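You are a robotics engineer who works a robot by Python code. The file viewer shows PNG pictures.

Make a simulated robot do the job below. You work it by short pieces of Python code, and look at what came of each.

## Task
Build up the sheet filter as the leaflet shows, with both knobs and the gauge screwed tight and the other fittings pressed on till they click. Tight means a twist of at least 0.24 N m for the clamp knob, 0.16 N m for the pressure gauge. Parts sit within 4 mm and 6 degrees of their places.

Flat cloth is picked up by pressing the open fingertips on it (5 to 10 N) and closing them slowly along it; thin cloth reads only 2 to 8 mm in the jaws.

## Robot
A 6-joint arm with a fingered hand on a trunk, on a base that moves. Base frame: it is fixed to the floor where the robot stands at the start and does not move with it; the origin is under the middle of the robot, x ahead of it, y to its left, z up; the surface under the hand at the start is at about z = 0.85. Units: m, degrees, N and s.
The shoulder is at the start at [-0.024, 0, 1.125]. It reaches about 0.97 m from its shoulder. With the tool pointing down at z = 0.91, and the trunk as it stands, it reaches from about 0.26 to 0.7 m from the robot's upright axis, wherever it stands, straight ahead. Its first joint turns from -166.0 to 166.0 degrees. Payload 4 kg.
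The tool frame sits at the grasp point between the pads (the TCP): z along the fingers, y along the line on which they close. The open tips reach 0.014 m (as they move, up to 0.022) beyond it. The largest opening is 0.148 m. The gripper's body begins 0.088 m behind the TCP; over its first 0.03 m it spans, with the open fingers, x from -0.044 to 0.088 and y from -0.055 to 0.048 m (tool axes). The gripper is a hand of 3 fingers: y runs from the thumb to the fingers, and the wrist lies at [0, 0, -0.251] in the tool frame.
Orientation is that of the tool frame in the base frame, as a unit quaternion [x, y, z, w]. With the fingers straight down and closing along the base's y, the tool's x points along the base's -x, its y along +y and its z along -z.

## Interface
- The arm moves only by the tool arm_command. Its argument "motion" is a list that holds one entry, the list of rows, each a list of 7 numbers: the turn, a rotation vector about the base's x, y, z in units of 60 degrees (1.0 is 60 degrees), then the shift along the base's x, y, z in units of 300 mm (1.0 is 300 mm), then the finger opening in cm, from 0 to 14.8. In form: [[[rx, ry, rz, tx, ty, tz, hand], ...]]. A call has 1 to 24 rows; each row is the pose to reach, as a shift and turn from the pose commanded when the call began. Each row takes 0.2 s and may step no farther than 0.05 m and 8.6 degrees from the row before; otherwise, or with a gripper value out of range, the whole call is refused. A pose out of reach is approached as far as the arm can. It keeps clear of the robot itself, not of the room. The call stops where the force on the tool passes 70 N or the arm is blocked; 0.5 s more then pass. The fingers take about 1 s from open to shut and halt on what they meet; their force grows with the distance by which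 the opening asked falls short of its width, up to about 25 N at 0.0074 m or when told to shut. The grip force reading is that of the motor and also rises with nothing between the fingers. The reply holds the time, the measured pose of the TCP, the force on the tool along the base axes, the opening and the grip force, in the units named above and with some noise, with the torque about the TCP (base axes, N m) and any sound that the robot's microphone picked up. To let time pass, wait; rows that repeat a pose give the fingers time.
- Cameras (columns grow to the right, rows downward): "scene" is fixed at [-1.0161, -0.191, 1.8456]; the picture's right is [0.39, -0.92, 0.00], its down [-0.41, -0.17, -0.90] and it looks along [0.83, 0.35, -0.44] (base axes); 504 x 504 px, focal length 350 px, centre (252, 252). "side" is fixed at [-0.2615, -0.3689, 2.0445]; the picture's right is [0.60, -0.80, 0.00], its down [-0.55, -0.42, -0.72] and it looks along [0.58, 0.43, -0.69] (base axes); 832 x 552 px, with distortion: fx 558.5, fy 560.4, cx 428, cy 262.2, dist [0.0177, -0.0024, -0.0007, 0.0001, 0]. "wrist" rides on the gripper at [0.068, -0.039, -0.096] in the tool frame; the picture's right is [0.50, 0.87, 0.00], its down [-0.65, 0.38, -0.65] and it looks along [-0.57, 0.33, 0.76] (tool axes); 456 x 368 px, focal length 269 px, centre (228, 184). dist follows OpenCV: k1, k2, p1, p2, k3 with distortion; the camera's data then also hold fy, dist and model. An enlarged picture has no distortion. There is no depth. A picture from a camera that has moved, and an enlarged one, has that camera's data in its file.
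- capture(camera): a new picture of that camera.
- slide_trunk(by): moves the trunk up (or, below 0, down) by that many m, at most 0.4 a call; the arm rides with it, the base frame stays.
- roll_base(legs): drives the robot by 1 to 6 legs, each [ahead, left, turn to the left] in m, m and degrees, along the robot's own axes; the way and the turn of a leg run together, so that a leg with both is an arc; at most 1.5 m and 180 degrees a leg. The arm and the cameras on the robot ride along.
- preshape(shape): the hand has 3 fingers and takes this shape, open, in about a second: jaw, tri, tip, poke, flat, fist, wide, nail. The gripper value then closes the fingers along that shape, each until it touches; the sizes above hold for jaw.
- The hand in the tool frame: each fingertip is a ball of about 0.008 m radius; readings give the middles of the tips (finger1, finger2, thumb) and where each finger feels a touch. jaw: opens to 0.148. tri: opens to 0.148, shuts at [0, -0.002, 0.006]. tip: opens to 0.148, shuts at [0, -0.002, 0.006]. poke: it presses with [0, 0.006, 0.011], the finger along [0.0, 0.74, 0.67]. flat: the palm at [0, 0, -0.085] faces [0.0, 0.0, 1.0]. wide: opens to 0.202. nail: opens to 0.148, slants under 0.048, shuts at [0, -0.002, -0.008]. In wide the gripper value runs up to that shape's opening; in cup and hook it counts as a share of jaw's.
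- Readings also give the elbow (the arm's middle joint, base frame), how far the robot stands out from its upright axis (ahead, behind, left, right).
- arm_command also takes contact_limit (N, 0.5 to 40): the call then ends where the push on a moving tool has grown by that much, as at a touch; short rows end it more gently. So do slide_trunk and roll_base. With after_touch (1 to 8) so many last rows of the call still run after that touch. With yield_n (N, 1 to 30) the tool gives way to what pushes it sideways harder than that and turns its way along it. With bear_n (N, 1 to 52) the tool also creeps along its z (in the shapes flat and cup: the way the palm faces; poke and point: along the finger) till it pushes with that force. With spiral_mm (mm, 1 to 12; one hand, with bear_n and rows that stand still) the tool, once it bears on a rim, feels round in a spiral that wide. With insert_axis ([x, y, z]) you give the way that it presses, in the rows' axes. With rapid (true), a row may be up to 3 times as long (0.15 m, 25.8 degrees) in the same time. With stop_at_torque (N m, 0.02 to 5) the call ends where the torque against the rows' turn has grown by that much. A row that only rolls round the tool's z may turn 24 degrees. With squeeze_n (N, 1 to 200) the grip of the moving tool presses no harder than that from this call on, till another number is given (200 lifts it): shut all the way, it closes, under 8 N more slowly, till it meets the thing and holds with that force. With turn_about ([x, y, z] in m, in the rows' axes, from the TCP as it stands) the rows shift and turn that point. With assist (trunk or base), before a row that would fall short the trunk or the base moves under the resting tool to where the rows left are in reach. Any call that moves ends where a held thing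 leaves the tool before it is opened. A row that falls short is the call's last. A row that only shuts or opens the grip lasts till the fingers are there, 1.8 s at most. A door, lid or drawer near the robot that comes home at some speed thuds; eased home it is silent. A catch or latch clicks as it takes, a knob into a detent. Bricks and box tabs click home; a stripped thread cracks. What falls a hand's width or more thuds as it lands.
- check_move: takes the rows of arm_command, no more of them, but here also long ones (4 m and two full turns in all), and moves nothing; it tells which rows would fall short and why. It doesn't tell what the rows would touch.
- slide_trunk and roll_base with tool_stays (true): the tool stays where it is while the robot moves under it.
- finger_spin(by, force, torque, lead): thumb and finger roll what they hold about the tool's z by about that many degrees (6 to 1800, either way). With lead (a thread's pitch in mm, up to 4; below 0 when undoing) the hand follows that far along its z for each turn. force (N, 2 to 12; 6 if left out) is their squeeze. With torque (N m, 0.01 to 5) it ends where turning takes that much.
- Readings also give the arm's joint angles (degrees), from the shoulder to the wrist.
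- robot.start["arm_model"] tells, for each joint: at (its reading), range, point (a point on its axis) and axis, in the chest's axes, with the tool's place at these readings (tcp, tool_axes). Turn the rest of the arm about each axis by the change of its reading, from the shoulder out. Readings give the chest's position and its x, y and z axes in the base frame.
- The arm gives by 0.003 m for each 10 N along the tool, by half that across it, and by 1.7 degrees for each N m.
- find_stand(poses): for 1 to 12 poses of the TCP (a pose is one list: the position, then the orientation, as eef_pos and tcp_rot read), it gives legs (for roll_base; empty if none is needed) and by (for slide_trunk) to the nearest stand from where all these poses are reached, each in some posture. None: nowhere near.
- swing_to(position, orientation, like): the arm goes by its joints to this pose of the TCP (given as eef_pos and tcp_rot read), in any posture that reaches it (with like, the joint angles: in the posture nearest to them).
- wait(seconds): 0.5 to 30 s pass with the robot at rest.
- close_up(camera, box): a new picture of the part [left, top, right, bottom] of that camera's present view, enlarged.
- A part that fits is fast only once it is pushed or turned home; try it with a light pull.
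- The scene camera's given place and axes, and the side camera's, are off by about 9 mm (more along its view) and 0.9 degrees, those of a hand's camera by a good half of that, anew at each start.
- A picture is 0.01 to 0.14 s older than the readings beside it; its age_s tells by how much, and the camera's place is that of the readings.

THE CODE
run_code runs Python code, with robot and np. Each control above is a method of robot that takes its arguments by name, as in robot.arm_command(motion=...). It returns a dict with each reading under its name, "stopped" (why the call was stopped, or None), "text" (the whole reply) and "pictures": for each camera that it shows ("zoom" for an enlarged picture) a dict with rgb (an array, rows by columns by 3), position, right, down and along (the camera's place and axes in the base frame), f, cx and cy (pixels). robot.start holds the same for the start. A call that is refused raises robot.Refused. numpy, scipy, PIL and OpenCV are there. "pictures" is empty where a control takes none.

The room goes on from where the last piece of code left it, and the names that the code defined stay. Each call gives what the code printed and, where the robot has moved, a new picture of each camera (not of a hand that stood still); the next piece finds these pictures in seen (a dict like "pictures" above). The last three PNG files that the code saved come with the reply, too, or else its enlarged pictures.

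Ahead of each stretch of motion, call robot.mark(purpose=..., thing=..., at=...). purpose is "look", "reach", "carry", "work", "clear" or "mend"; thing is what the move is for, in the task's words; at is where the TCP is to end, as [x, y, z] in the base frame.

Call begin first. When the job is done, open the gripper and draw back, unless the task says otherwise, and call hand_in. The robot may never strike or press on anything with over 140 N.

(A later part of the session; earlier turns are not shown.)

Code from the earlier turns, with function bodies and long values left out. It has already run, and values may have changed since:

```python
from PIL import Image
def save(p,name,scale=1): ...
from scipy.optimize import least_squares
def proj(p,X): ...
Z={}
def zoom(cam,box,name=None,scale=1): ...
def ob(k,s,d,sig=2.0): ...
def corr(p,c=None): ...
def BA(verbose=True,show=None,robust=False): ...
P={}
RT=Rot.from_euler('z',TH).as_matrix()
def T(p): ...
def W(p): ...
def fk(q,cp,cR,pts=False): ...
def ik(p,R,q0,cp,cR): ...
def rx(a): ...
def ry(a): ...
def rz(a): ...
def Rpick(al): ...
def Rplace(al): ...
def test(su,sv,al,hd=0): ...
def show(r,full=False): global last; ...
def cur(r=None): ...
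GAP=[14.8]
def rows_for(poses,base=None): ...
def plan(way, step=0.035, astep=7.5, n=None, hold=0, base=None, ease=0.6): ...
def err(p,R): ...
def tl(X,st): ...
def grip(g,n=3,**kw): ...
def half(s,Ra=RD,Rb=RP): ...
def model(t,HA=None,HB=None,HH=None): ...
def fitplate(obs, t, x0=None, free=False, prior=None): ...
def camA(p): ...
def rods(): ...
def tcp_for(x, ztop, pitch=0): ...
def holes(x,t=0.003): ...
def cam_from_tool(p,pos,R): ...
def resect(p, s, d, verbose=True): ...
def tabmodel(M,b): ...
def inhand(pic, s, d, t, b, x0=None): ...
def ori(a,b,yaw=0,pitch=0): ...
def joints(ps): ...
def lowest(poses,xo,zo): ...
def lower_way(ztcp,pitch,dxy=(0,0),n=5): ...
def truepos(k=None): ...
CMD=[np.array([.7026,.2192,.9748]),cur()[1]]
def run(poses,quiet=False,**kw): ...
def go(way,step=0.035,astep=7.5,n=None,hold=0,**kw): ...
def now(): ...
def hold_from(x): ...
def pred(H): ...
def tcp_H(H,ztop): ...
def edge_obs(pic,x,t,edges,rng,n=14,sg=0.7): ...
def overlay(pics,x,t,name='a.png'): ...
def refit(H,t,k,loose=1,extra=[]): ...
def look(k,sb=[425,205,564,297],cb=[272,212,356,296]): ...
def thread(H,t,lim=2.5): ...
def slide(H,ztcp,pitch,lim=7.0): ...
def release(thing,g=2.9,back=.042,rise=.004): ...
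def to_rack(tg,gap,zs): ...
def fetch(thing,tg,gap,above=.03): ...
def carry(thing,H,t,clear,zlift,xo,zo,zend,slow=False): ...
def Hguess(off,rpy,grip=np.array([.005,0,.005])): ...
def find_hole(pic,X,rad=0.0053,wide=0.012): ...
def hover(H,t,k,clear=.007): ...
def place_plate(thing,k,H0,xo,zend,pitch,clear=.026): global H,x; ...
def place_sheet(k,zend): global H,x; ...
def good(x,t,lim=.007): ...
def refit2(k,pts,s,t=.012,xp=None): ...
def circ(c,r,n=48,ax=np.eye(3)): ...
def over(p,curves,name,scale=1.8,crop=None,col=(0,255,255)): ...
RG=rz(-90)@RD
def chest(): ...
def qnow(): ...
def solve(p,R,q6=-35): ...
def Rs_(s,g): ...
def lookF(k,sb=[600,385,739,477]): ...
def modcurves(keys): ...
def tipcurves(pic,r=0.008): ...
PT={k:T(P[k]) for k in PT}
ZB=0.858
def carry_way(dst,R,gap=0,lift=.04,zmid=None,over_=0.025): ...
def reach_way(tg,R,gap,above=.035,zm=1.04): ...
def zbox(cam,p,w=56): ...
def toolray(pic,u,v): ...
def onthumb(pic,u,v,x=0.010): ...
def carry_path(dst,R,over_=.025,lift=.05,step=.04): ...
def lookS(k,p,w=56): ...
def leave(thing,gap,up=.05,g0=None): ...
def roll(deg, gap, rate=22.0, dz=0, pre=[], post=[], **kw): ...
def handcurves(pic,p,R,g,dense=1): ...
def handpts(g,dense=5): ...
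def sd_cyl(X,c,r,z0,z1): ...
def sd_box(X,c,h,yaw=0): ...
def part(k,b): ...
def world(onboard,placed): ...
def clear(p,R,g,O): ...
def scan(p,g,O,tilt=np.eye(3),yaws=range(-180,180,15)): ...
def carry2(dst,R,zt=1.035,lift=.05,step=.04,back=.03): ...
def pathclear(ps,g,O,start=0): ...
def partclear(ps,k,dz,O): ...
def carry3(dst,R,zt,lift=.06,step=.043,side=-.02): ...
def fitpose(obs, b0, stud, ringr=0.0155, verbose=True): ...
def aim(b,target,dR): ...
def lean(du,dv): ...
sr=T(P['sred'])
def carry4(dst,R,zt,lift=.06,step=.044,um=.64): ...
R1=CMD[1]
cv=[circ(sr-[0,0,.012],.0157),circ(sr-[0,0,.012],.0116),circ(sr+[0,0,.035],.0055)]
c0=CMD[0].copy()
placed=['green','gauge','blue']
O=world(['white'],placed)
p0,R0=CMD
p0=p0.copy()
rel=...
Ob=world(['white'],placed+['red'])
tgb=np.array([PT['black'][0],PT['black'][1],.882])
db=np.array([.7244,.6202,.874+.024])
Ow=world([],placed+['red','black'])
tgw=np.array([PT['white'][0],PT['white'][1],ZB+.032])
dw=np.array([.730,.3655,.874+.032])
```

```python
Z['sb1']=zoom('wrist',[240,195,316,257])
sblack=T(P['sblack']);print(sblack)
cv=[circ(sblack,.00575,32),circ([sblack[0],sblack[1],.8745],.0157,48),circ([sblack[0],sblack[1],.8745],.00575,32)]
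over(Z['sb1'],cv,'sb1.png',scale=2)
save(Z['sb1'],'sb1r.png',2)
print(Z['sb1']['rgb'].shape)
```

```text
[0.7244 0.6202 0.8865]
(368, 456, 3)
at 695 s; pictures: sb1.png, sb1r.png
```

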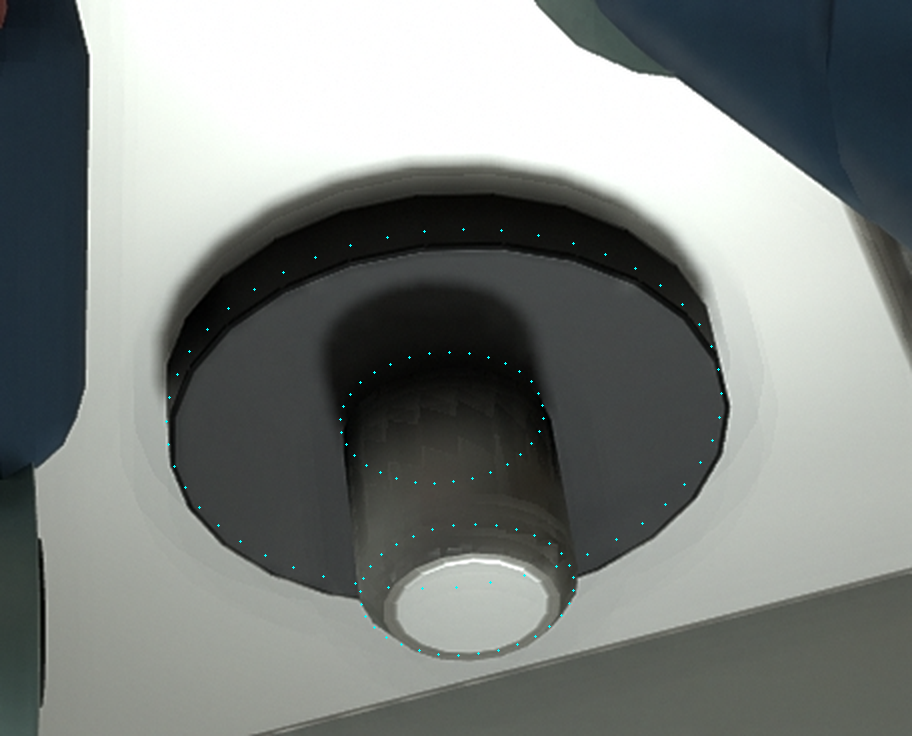

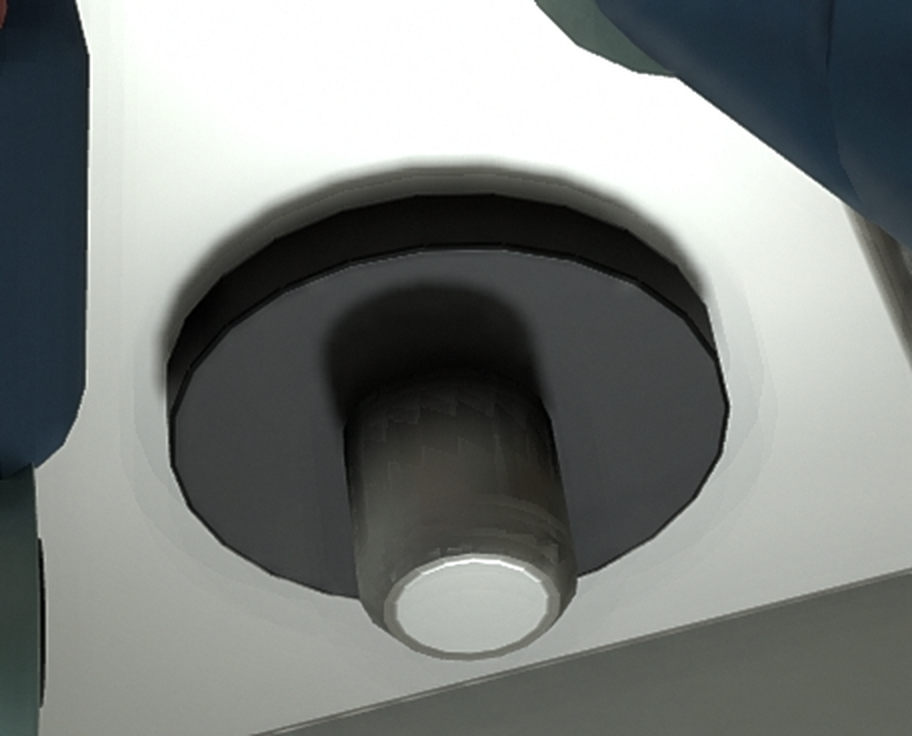

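```python
Rb=rz(-30)@RG
hov=tgb+[0,0,.030]
base=rel[-1][:2];GAP0=GAP[0];GAP[0]=2.5
way=[(p0+[-.002,.003,.075],R0,2.7),([.636,.595,1.025],half(.08,R0,Rb),3.0),([.645,.42,1.035],half(.3,R0,Rb),3.6),([.72,.10,1.01],half(.72,R0,Rb),4.4),([tgb[0]-.004,tgb[1]+.025,.97],half(.99,R0,Rb),4.4),(hov,Rb,4.4)]
ps=rel+plan(way,step=.044,base=base,ease=.5);GAP[0]=GAP0
print(len(ps));joints(ps)
O=world(['white','black'],placed)
pathclear(ps,None,O)
print(np.round([p[0] for p in ps],3))
```

```text
29
max joint step [5. 6. 7. 1. 3. 3.] min|J5| 55.0 end [30. 52. 59.  4. 63. -1.] 0.0
10kn 10kn 10kn 13kn 11kn 11kn 14kn 16kn 19kn 28kn 38kn 25kn 25kn 26kn 36kn 58kn 89kn 121ra 117ra 113ra 108ra 104ra 100ra 87wh 75wh 66wh 55wh 30wh 19bl
[[ 0.646  0.621  0.912]
 [ 0.646  0.621  0.912]
 [ 0.646  0.622  0.914]
 [ 0.646  0.622  0.926]
 [ 0.646  0.622  0.942]
 [ 0.646  0.624  0.963]
 [ 0.642  0.621  1.   ]
 [ 0.636  0.592  1.025]
 [ 0.637  0.559  1.03 ]
 [ 0.638  0.52   1.032]
 [ 0.641  0.478  1.034]
 [ 0.644  0.437  1.035]
 [ 0.647  0.398  1.035]
 [ 0.653  0.36   1.034]
 [ 0.661  0.322  1.032]
 [ 0.67   0.284  1.029]
 [ 0.681  0.247  1.026]
 [ 0.691  0.209  1.022]
 [ 0.702  0.171  1.018]
 [ 0.712  0.134  1.014]
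 [ 0.721  0.096  1.01 ]
 [ 0.73   0.056  1.006]
 [ 0.739  0.013  1.001]
 [ 0.747 -0.03   0.996]
 [ 0.755 -0.069  0.989]
 [ 0.762 -0.103  0.98 ]
 [ 0.766 -0.127  0.968]
 [ 0.769 -0.143  0.934]
 [ 0.77  -0.149  0.912]]
at 695 s; pictures: none, as the robot has not moved
```

```python
robot.mark(purpose='clear',thing='red hose barb',at=W(rel[-1][0]).tolist())
r=run(rel,quiet=True)
if not r['stopped']:
    placed.append('red')
    robot.mark(purpose='reach',thing='black cap',at=W(tgb).tolist())
    r=run(ps[5:],quiet=True)
    lookF('k0',zbox('side',tgb,90))
    Z['wk0z']=zoom('wrist',[140,40,320,200])
    cv=modcurves(['black','white'])
    over(Z['wk0z'],cv+tipcurves(Z['wk0z']),'a.png',scale=2)
    over(Z['sik0'],cv+tipcurves(Z['sik0']),'b.png',scale=1.2)
    Z['f1']=zoom('side',[425,215,564,307],'c.png')
```

```text
t 697.2 T [0.6444 0.6214 0.941 ] F [-0.7 -0.2  0. ] M [0.02 0.01 0.01] gap 0.0241 gf 0.1 stop None
    reading-cmd mm [-1.9 -1.  -1.1] camera-cmd [-1.1 -0.7 -1.1] [ 0.13  0.   -0.35]
t 702.5 T [ 0.7719 -0.1507  0.9117] F [-0.2  0.6  0.3] M [-0.02 -0.01  0.  ] gap 0.043 gf 0.0 stop None
    reading-cmd mm [ 2.2 -1.4 -0.3] camera-cmd [ 2.8 -2.8 -0.5] [ 0.24 -0.1  -0.36]
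at 703 s; pictures: scene, wrist, side, a.png, b.png, c.png
```

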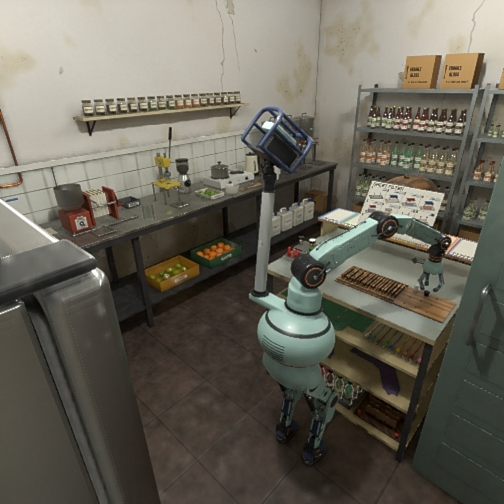

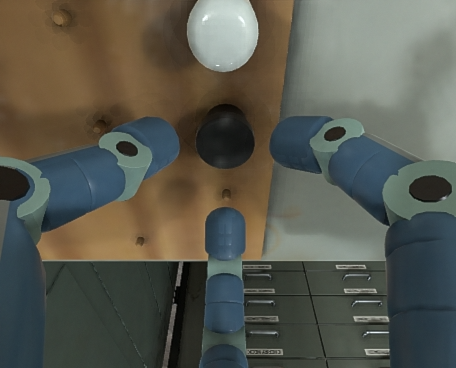

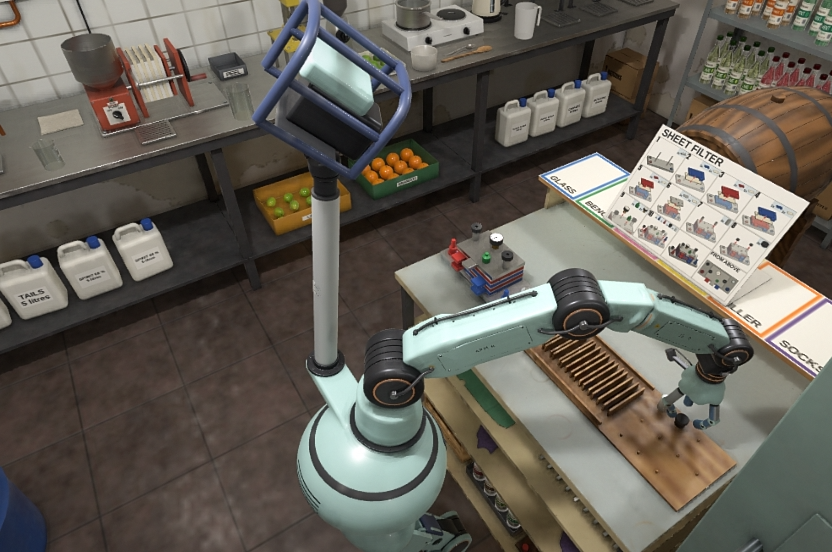

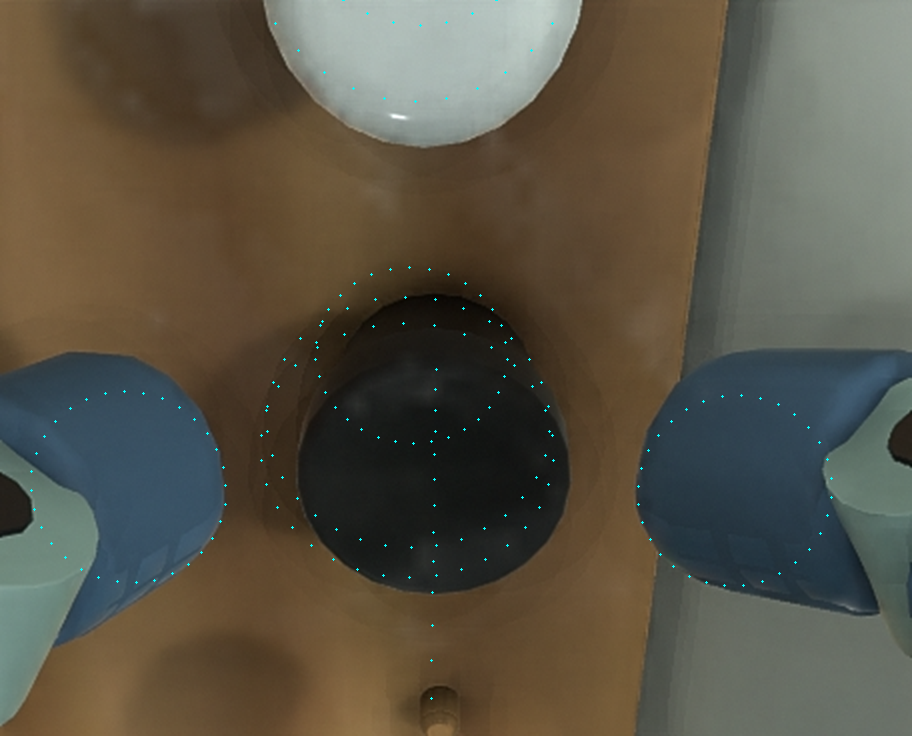

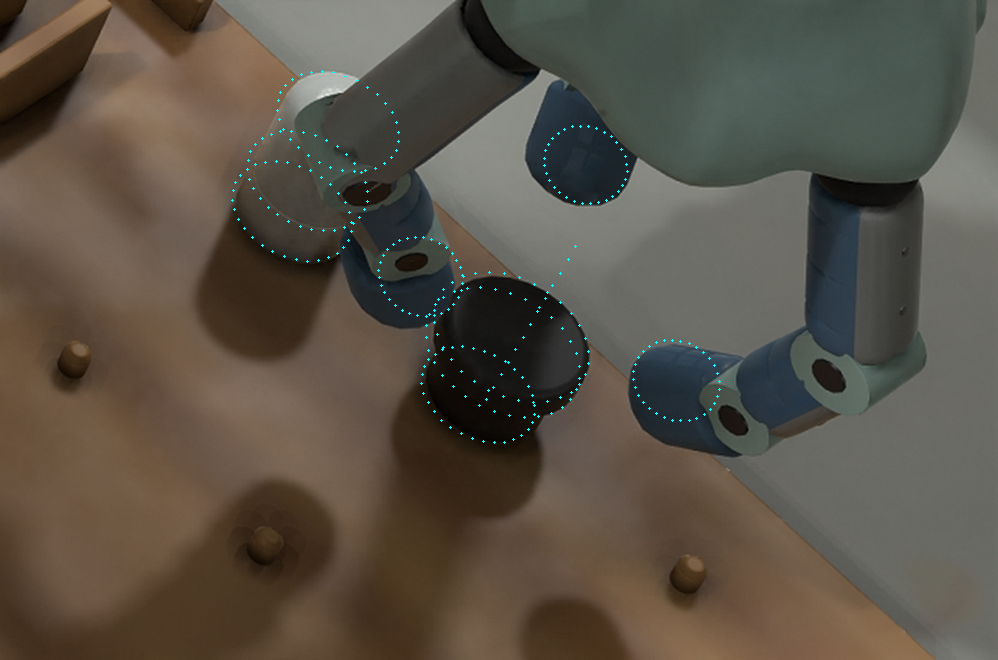

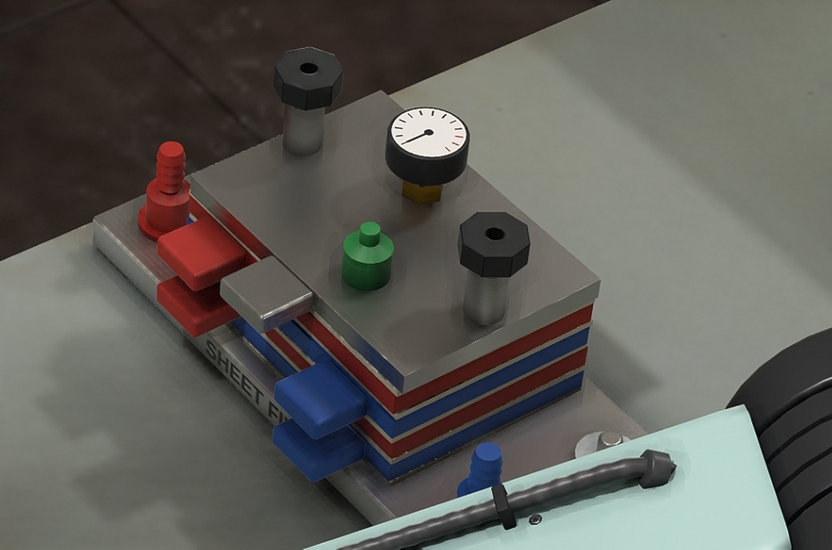

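```python
pic=Z['wk0z'];print(pic['rgb'].shape,pic['f'])
save(pic,'a.png',2)
im=pic['rgb'].astype(float)
import cv2
g=cv2.resize(pic['rgb'],None,fx=2,fy=2,interpolation=cv2.INTER_CUBIC).astype(float)
Image.fromarray(np.clip(255*(g/255*2.2)**.7,0,255).astype('uint8')[250:640,240:630]).resize((900,900),Image.LANCZOS).save('b.png')
q=corr(pic)
def fitrim(pic,items,c0,s=2):
    q=corr(pic)
    def f(x):
        res=[]
        for r_,h,pts in items:
            uv=proj(q,circ([x[0],x[1],ZB+h],r_,720)@RT.T)*s
            for pt in pts:
                d=np.linalg.norm(uv-pt,axis=1);i=min(d.argmin(),719);t=uv[i+1]-uv[i];n=np.array([t[1],-t[0]]);n/=np.linalg.norm(n);res.append((pt-uv[i])@n)
        return res
    sol=least_squares(f,c0,x_scale=.001);print(sol.x.round(4),np.round(sol.fun,1));return sol.x
c=fitrim(pic,[(.0145,.022,[(298,470),(569,465),(432,593),(340,562),(528,562)]),(.011,0,[(435,294)])],PT['black'][:2])
print(now()[0],truepos())
```

```text
(368, 456, 3) 618.7
[ 0.7725 -0.1528] [-1.9 -2.1 -2.9 -3.9 -3.6 -6.7]
[ 0.7722 -0.1514  0.9116] [ 0.7725 -0.1521  0.9115]
at 703 s; pictures: a.png, b.png
```

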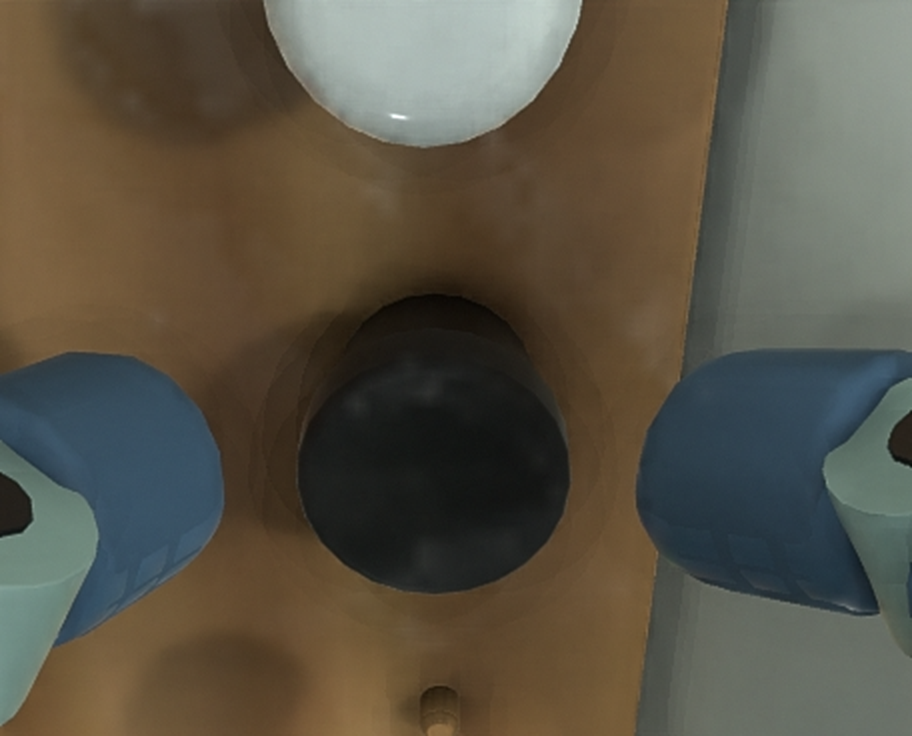

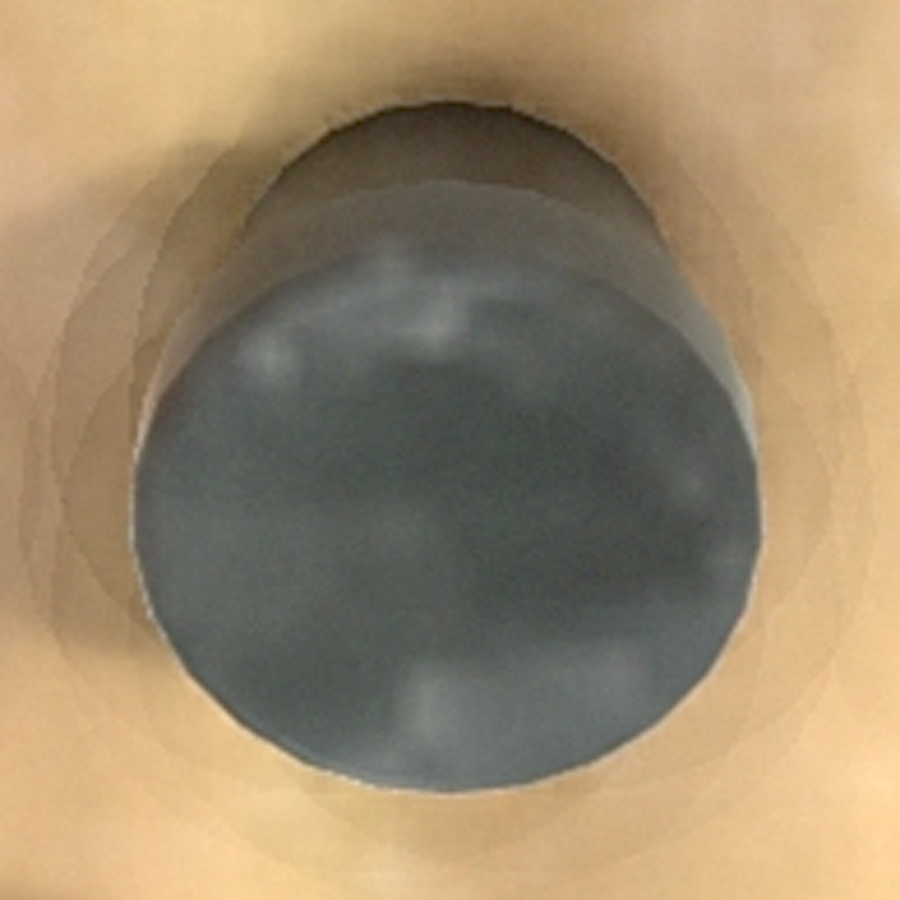

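```python
tg=np.array([.7707,-.1508,.8822])
r=go([(tg,Rb,3.9)],step=.012,contact_limit=6,quiet=True)
Z['wk1z']=zoom('wrist',[140,90,320,235]);Z['sk1']=zoom('side',zbox('side',tgb,72))
cv=modcurves(['black'])
over(Z['wk1z'],cv+tipcurves(Z['wk1z']),'a.png',scale=2)
over(Z['sk1'],cv+tipcurves(Z['sk1']),'b.png',scale=1.2)
```

```text
t 704.2 T [ 0.7725 -0.152   0.8825] F [ 0.6 -0.4  0.7] M [-0.   -0.02  0.01] gap 0.0391 gf 0.1 stop None
    reading-cmd mm [ 1.8 -1.2  0.3] camera-cmd [ 1.  -2.   1.1] [ 0.15 -0.17 -0.36]
at 704 s; pictures: scene, wrist, side, a.png, b.png
```

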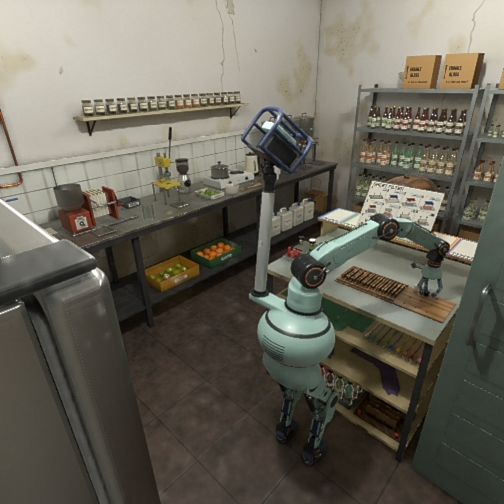

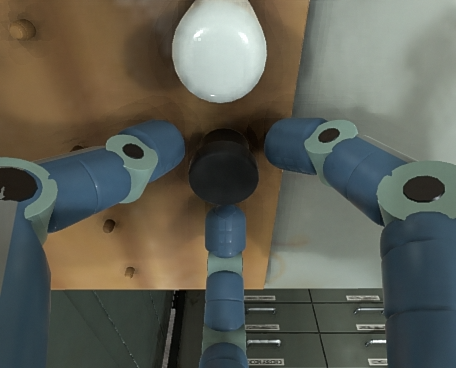

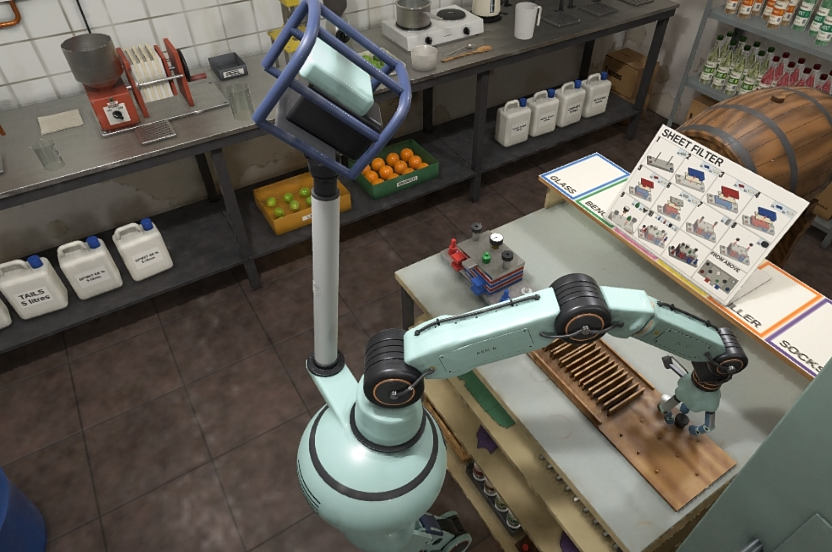

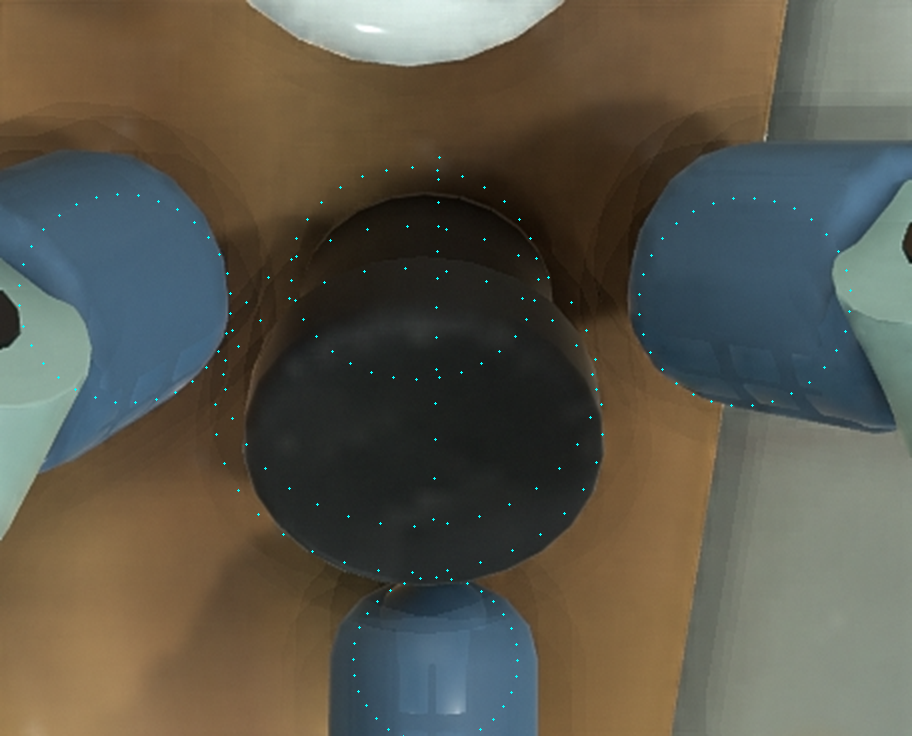

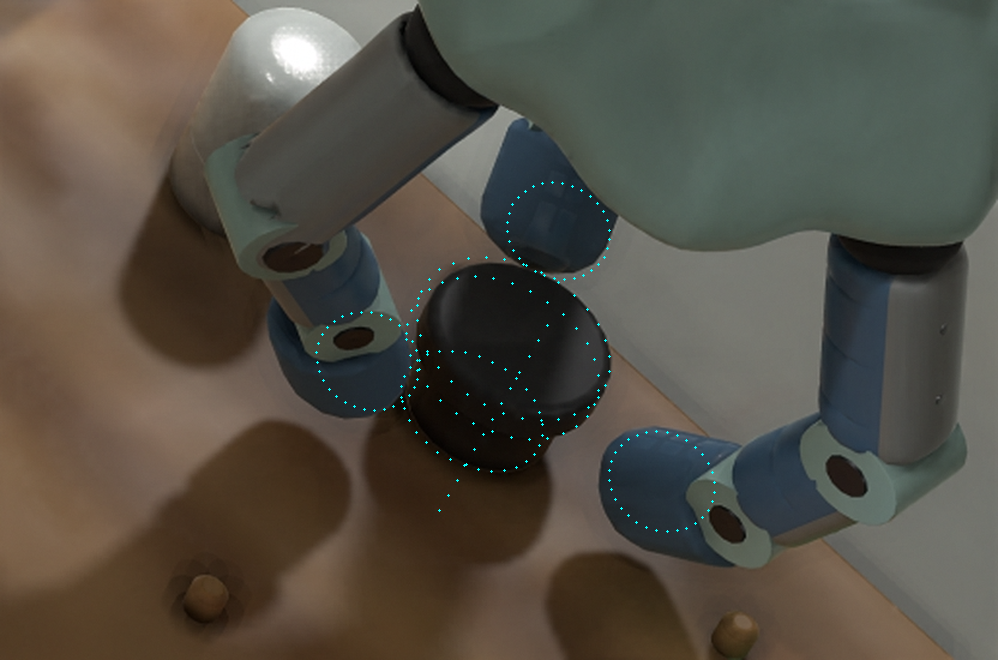

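```python
c=fitrim(Z['wk1z'],[(.0143,.0215,[(245,430),(603,425),(425,584),(300,547),(548,547)]),(.0107,0,[(428,193)])],PT['black'][:2])
p=CMD[0]+[-.0004,.0003,0]
r=run([(p,Rb,3.3),(p,Rb,0)],squeeze_n=13)
Z['wk2z']=zoom('wrist',[140,90,320,235],'a.png',2);Z['sk2']=zoom('side',zbox('side',tgb,72),'b.png',1.2)
```

```text
[ 0.7708 -0.1524] [ -5.9  -6.7  -7.7  -9.7  -8.  -14.8]
t 705.9 T [ 0.7716 -0.1513  0.8821] F [-0.5 -0.7  0.6] M [-0.    0.01  0.  ] gap 0.0269 gf 13.4 stop None
    fingertips: [[0.0165, 0.0102, 0.0046], [-0.0167, 0.0081, 0.0053], [0.0003, -0.0201, 0.0049]] | touch: [[0.0126, 0.0068, 0.0059], [-0.0126, 0.0069, 0.0053], [0.0005, -0.0151, 0.0059]] | joints allow a turn about the tool's z of: [170.0, -170.0]
    reading-cmd mm [ 1.3 -0.8 -0.1] camera-cmd [ 2.2 -1.2  0.2] [ 0.15 -0.17 -0.36]
at 706 s; pictures: scene, wrist, side, a.png, b.png
```

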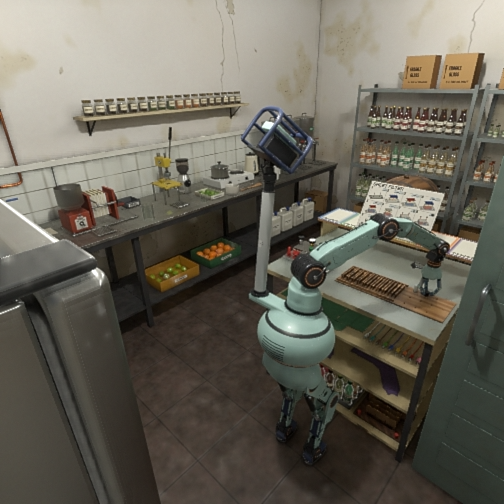

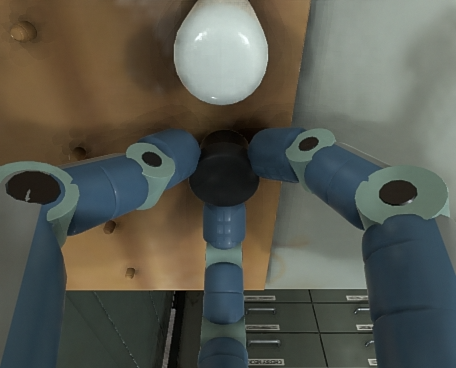

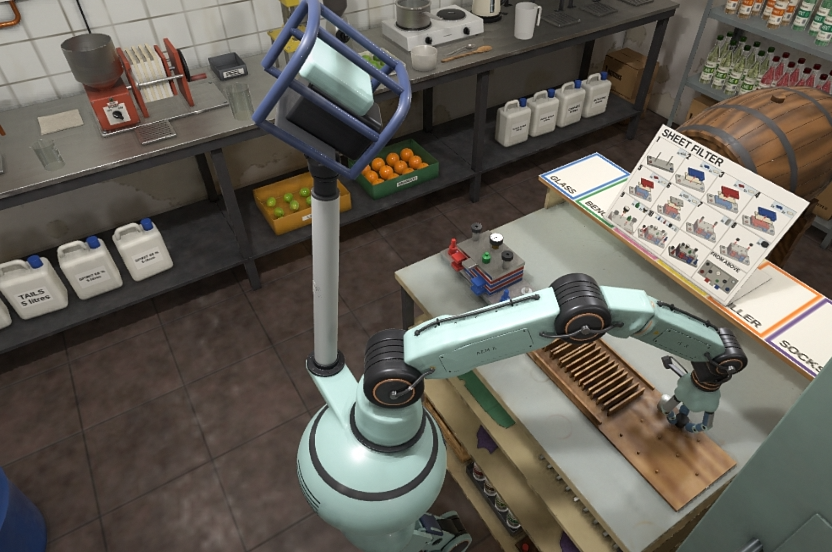

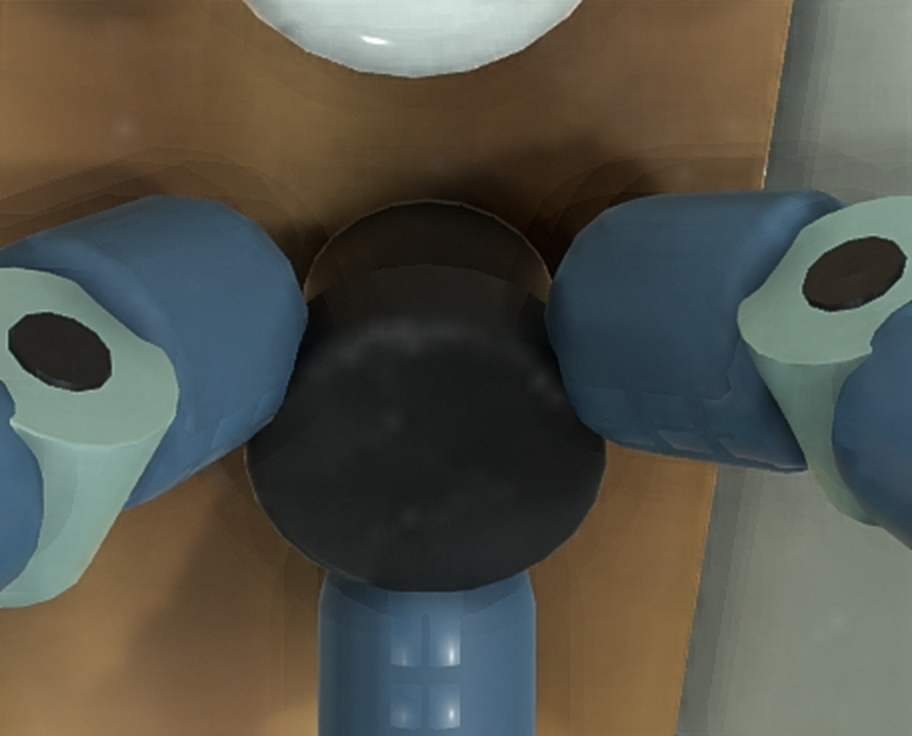

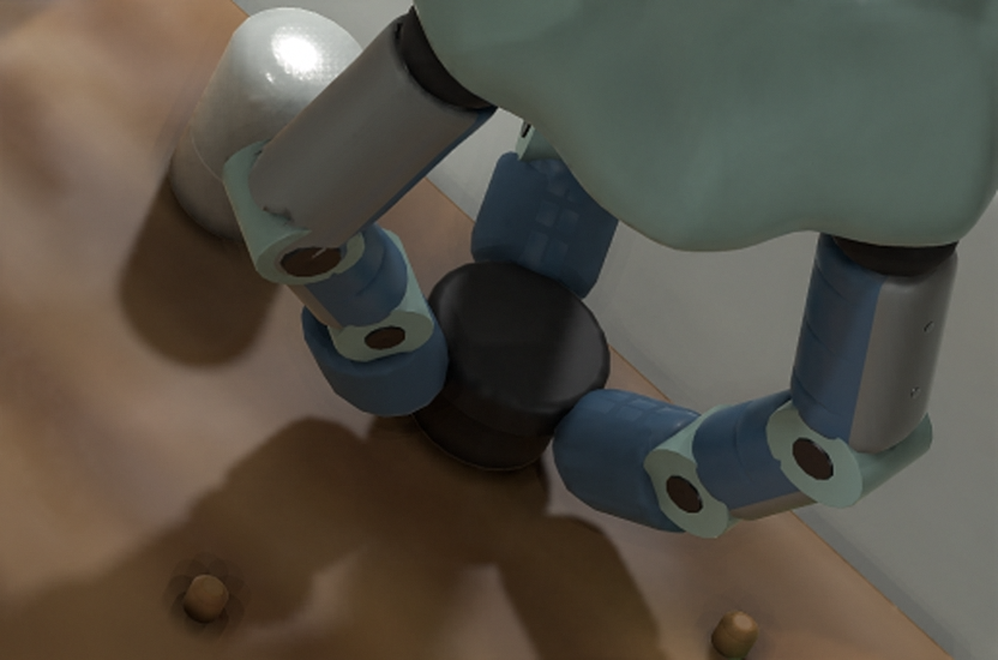

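```python
O=world(['white'],placed)
for L in [(0,0),(0,1),(0,1.5),(.8,1.2),(1,1.5)]:
    print(L,end=' ');scan([.7244,.6208,.8985],.034,O,lean(*L),range(10,45,5))
Rk=lean(0.3,1.2)@rz(25)@RG
sb=np.array([.7244,.6206,.8865])
dst=np.r_[sb[:2]+[0,.001],.8865+.012+.024]
GAP[0]=0
ps=carry4(dst,Rk,1.045,um=.68)
print(len(ps));joints(ps);pathclear(ps,.027,O);partclear(ps,'black',.024,O)
print(np.round([p[0] for p in ps],3))
print(robot.check_move(motion=[rows_for(ps[-12:],tuple(CMD))])['text'])
```

```text
(0, 0) 10:0st 15:3kn 20:3kn 25:3kn 30:3kn 35:2st 40:-1st
(0, 1) 10:1st 15:5st 20:5kn 25:4kn 30:4kn 35:3st 40:-1st
(0, 1.5) 10:1st 15:5st 20:5kn 25:5kn 30:5kn 35:3st 40:-0st
(0.8, 1.2) 10:1st 15:5st 20:5kn 25:5kn 30:5kn 35:3st 40:-1st
(1, 1.5) 10:1st 15:5st 20:6kn 25:6kn 30:6kn 35:3st 40:-0st
28
max joint step [ 5.  8. 15.  1.  7.  2.] min|J5| 59.0 end [-41.  63.  36.  -6.  76.  17.] 0.0
23wh 23wh 24wh 28wh 44wh 53wh 66wh 78wh 95wh 110ra 117ra 123ra 128ra 131ra 118kn 83kn 54kn 33kn 31kn 32kn 34kn 31kn 28kn 26kn 26kn 17kn 13kn 12kn
part 26wh 26wh 26wh 29wh 36wh 44wh 57wh 69wh 92wh 101ra 108ra 114ra 119ra 123ra 125ra 98kn 61kn 30kn 23kn 24kn 27kn 23kn 19kn 18kn 29kn 35kn 32st 29st
[[ 0.77  -0.15   0.886]
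 [ 0.77  -0.15   0.896]
 [ 0.77  -0.15   0.914]
 [ 0.77  -0.148  0.946]
 [ 0.769 -0.136  0.962]
 [ 0.766 -0.113  0.977]
 [ 0.762 -0.081  0.989]
 [ 0.758 -0.041  1.   ]
 [ 0.752  0.003  1.009]
 [ 0.746  0.05   1.017]
 [ 0.74   0.098  1.023]
 [ 0.733  0.144  1.028]
 [ 0.727  0.186  1.032]
 [ 0.721  0.223  1.035]
 [ 0.714  0.261  1.037]
 [ 0.705  0.298  1.04 ]
 [ 0.697  0.336  1.042]
 [ 0.689  0.373  1.043]
 [ 0.683  0.411  1.044]
 [ 0.68   0.448  1.045]
 [ 0.683  0.487  1.045]
 [ 0.695  0.531  1.043]
 [ 0.71   0.572  1.04 ]
 [ 0.721  0.602  1.035]
 [ 0.723  0.617  1.021]
 [ 0.723  0.625  0.977]
 [ 0.724  0.624  0.938]
 [ 0.724  0.622  0.922]]
every row is in reach
fingertips at the last pose, as now bent (base frame): [[0.908, 0.337, 0.918], [0.909, 0.303, 0.919], [0.879, 0.318, 0.919]]
at 706 s; pictures: scene, wrist, side
```

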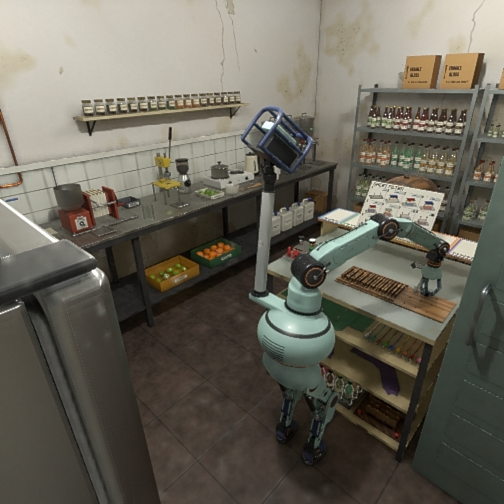

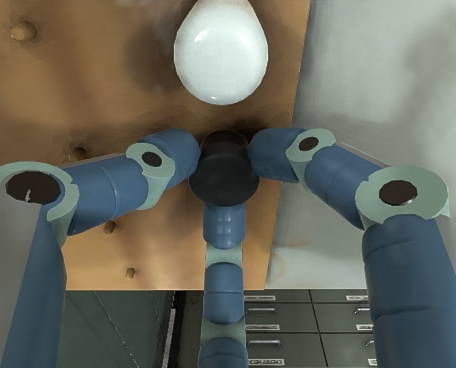

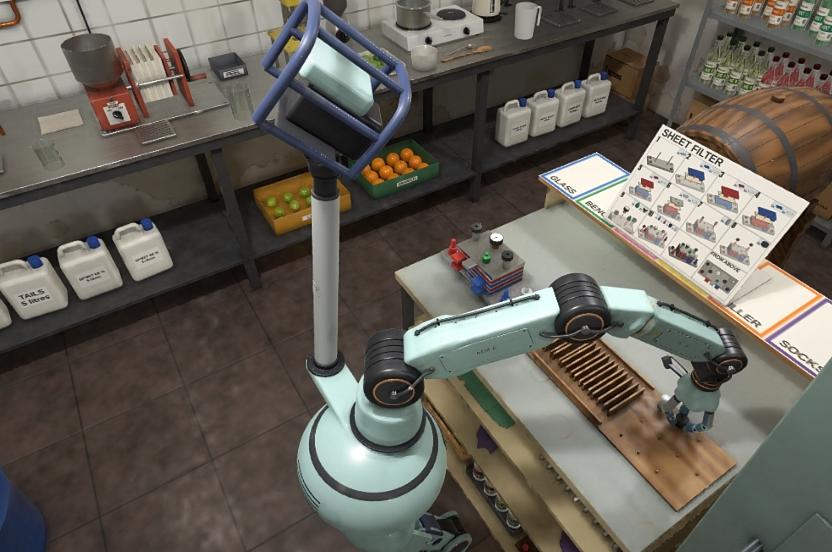

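```python
p,R0=CMD;p=p.copy()
first=[(p+[0,0,.004],R0,0),(p+[0,0,.012],R0,0),(p+[0,0,.026],R0,0)]
way=[(p+[-.002,0.004,.06],R0,0),([.715,.16,1.025],half(.5,R0,Rk),0),([.668,.46,1.045],half(.88,R0,Rk),0),([.692,.595,1.038],Rk,0),([.714,.628,.995],Rk,0),([.7234,.625,.955],Rk,0),(dst,Rk,0)]
ps=first+plan(way,step=.0475,base=first[-1][:2],ease=.5)
print(len(ps));joints(ps);pathclear(ps,.027,O);partclear(ps,'black',.024,O)
print(np.round([p[0] for p in ps],3))
```

```text
28
max joint step [ 5.  9. 13.  1.  5.  2.] min|J5| 57.0 end [-41.  63.  36.  -6.  76.  17.] 0.0
23wh 23wh 23wh 26wh 34wh 46wh 58wh 71wh 87wh 104ra 111ra 117ra 122ra 126ra 124kn 89kn 59kn 36kn 31kn 32kn 33kn 32kn 29kn 28kn 22kn 20kn 13kn 12kn
part 26wh 26wh 26wh 27wh 29wh 37wh 49wh 62wh 84wh 95ra 102ra 108ra 113ra 117ra 121ra 108kn 72kn 38kn 23kn 23kn 25kn 30kn 21kn 18kn 15kn 32kn 31st 29st
[[ 0.77  -0.15   0.886]
 [ 0.77  -0.15   0.894]
 [ 0.77  -0.15   0.908]
 [ 0.769 -0.149  0.93 ]
 [ 0.766 -0.14   0.953]
 [ 0.761 -0.119  0.969]
 [ 0.756 -0.087  0.982]
 [ 0.749 -0.049  0.994]
 [ 0.742 -0.004  1.003]
 [ 0.734  0.042  1.011]
 [ 0.727  0.089  1.017]
 [ 0.719  0.133  1.022]
 [ 0.713  0.172  1.026]
 [ 0.706  0.209  1.03 ]
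 [ 0.698  0.248  1.034]
 [ 0.69   0.286  1.037]
 [ 0.683  0.324  1.04 ]
 [ 0.676  0.363  1.042]
 [ 0.671  0.401  1.044]
 [ 0.668  0.439  1.045]
 [ 0.669  0.478  1.045]
 [ 0.673  0.52   1.044]
 [ 0.682  0.56   1.042]
 [ 0.691  0.593  1.038]
 [ 0.705  0.62   1.016]
 [ 0.719  0.627  0.981]
 [ 0.724  0.624  0.942]
 [ 0.724  0.622  0.922]]
at 706 s; pictures: none, as the robot has not moved
```

```python
robot.mark(purpose='carry',thing='black cap',at=W([sb[0],sb[1],.8985]).tolist())
r=run(ps[:4])
if not r['stopped'] and r['finger_gap']>.024:
    r=run(ps[4:])
Z['wk3z']=zoom('wrist',[140,90,320,235],'a.png',2)
Z['wk3']=zoom('wrist',[165,85,289,225])
cv=[circ(sb,.00575,32),circ([sb[0],sb[1],.8745],.0157,48)]
over(Z['wk3'],cv,'b.png',scale=2.4)
Z['sk3']=zoom('side',zbox('side',dst,72),'c.png')
```

```text
t 707.2 T [ 0.7701 -0.1514  0.9298] F [ 0.1  0.8 -0.3] M [ 0.07  0.03 -0.01] gap 0.0269 gf 13.0 stop None
    fingertips: [[0.0165, 0.0102, 0.0046], [-0.0167, 0.0081, 0.0053], [0.0003, -0.0201, 0.0049]] | touch: [[0.0133, 0.0068, 0.0061], [-0.0131, 0.0075, 0.0066], [-0.0001, -0.0146, 0.0058]] | joints allow a turn about the tool's z of: [170.0, -170.0]
    reading-cmd mm [ 0.8 -2.6 -0.3] camera-cmd [ 2.  -1.9  1.7] [ 0.15 -0.17 -0.36]
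t 712.5 T [0.7264 0.6196 0.9216] F [ 0.5 -0.4 -0.3] M [-0.01 -0.01 -0.03] gap 0.0269 gf 13.2 stop None
    fingertips: [[0.017, 0.0092, 0.0053], [-0.0167, 0.0081, 0.0053], [0.0003, -0.0201, 0.0049]] | touch: [[0.0131, 0.0074, 0.0062], [-0.0126, 0.0068, 0.0063], [0.0003, -0.015, 0.0064]] | joints allow a turn about the tool's z of: [150.0, -190.0]
    reading-cmd mm [ 2.  -2.  -0.9] camera-cmd [ 2.8 -1.3 -1.1] [-0.22  0.15 -0.44]
at 712 s; pictures: scene, wrist, side, a.png, b.png, c.png
```

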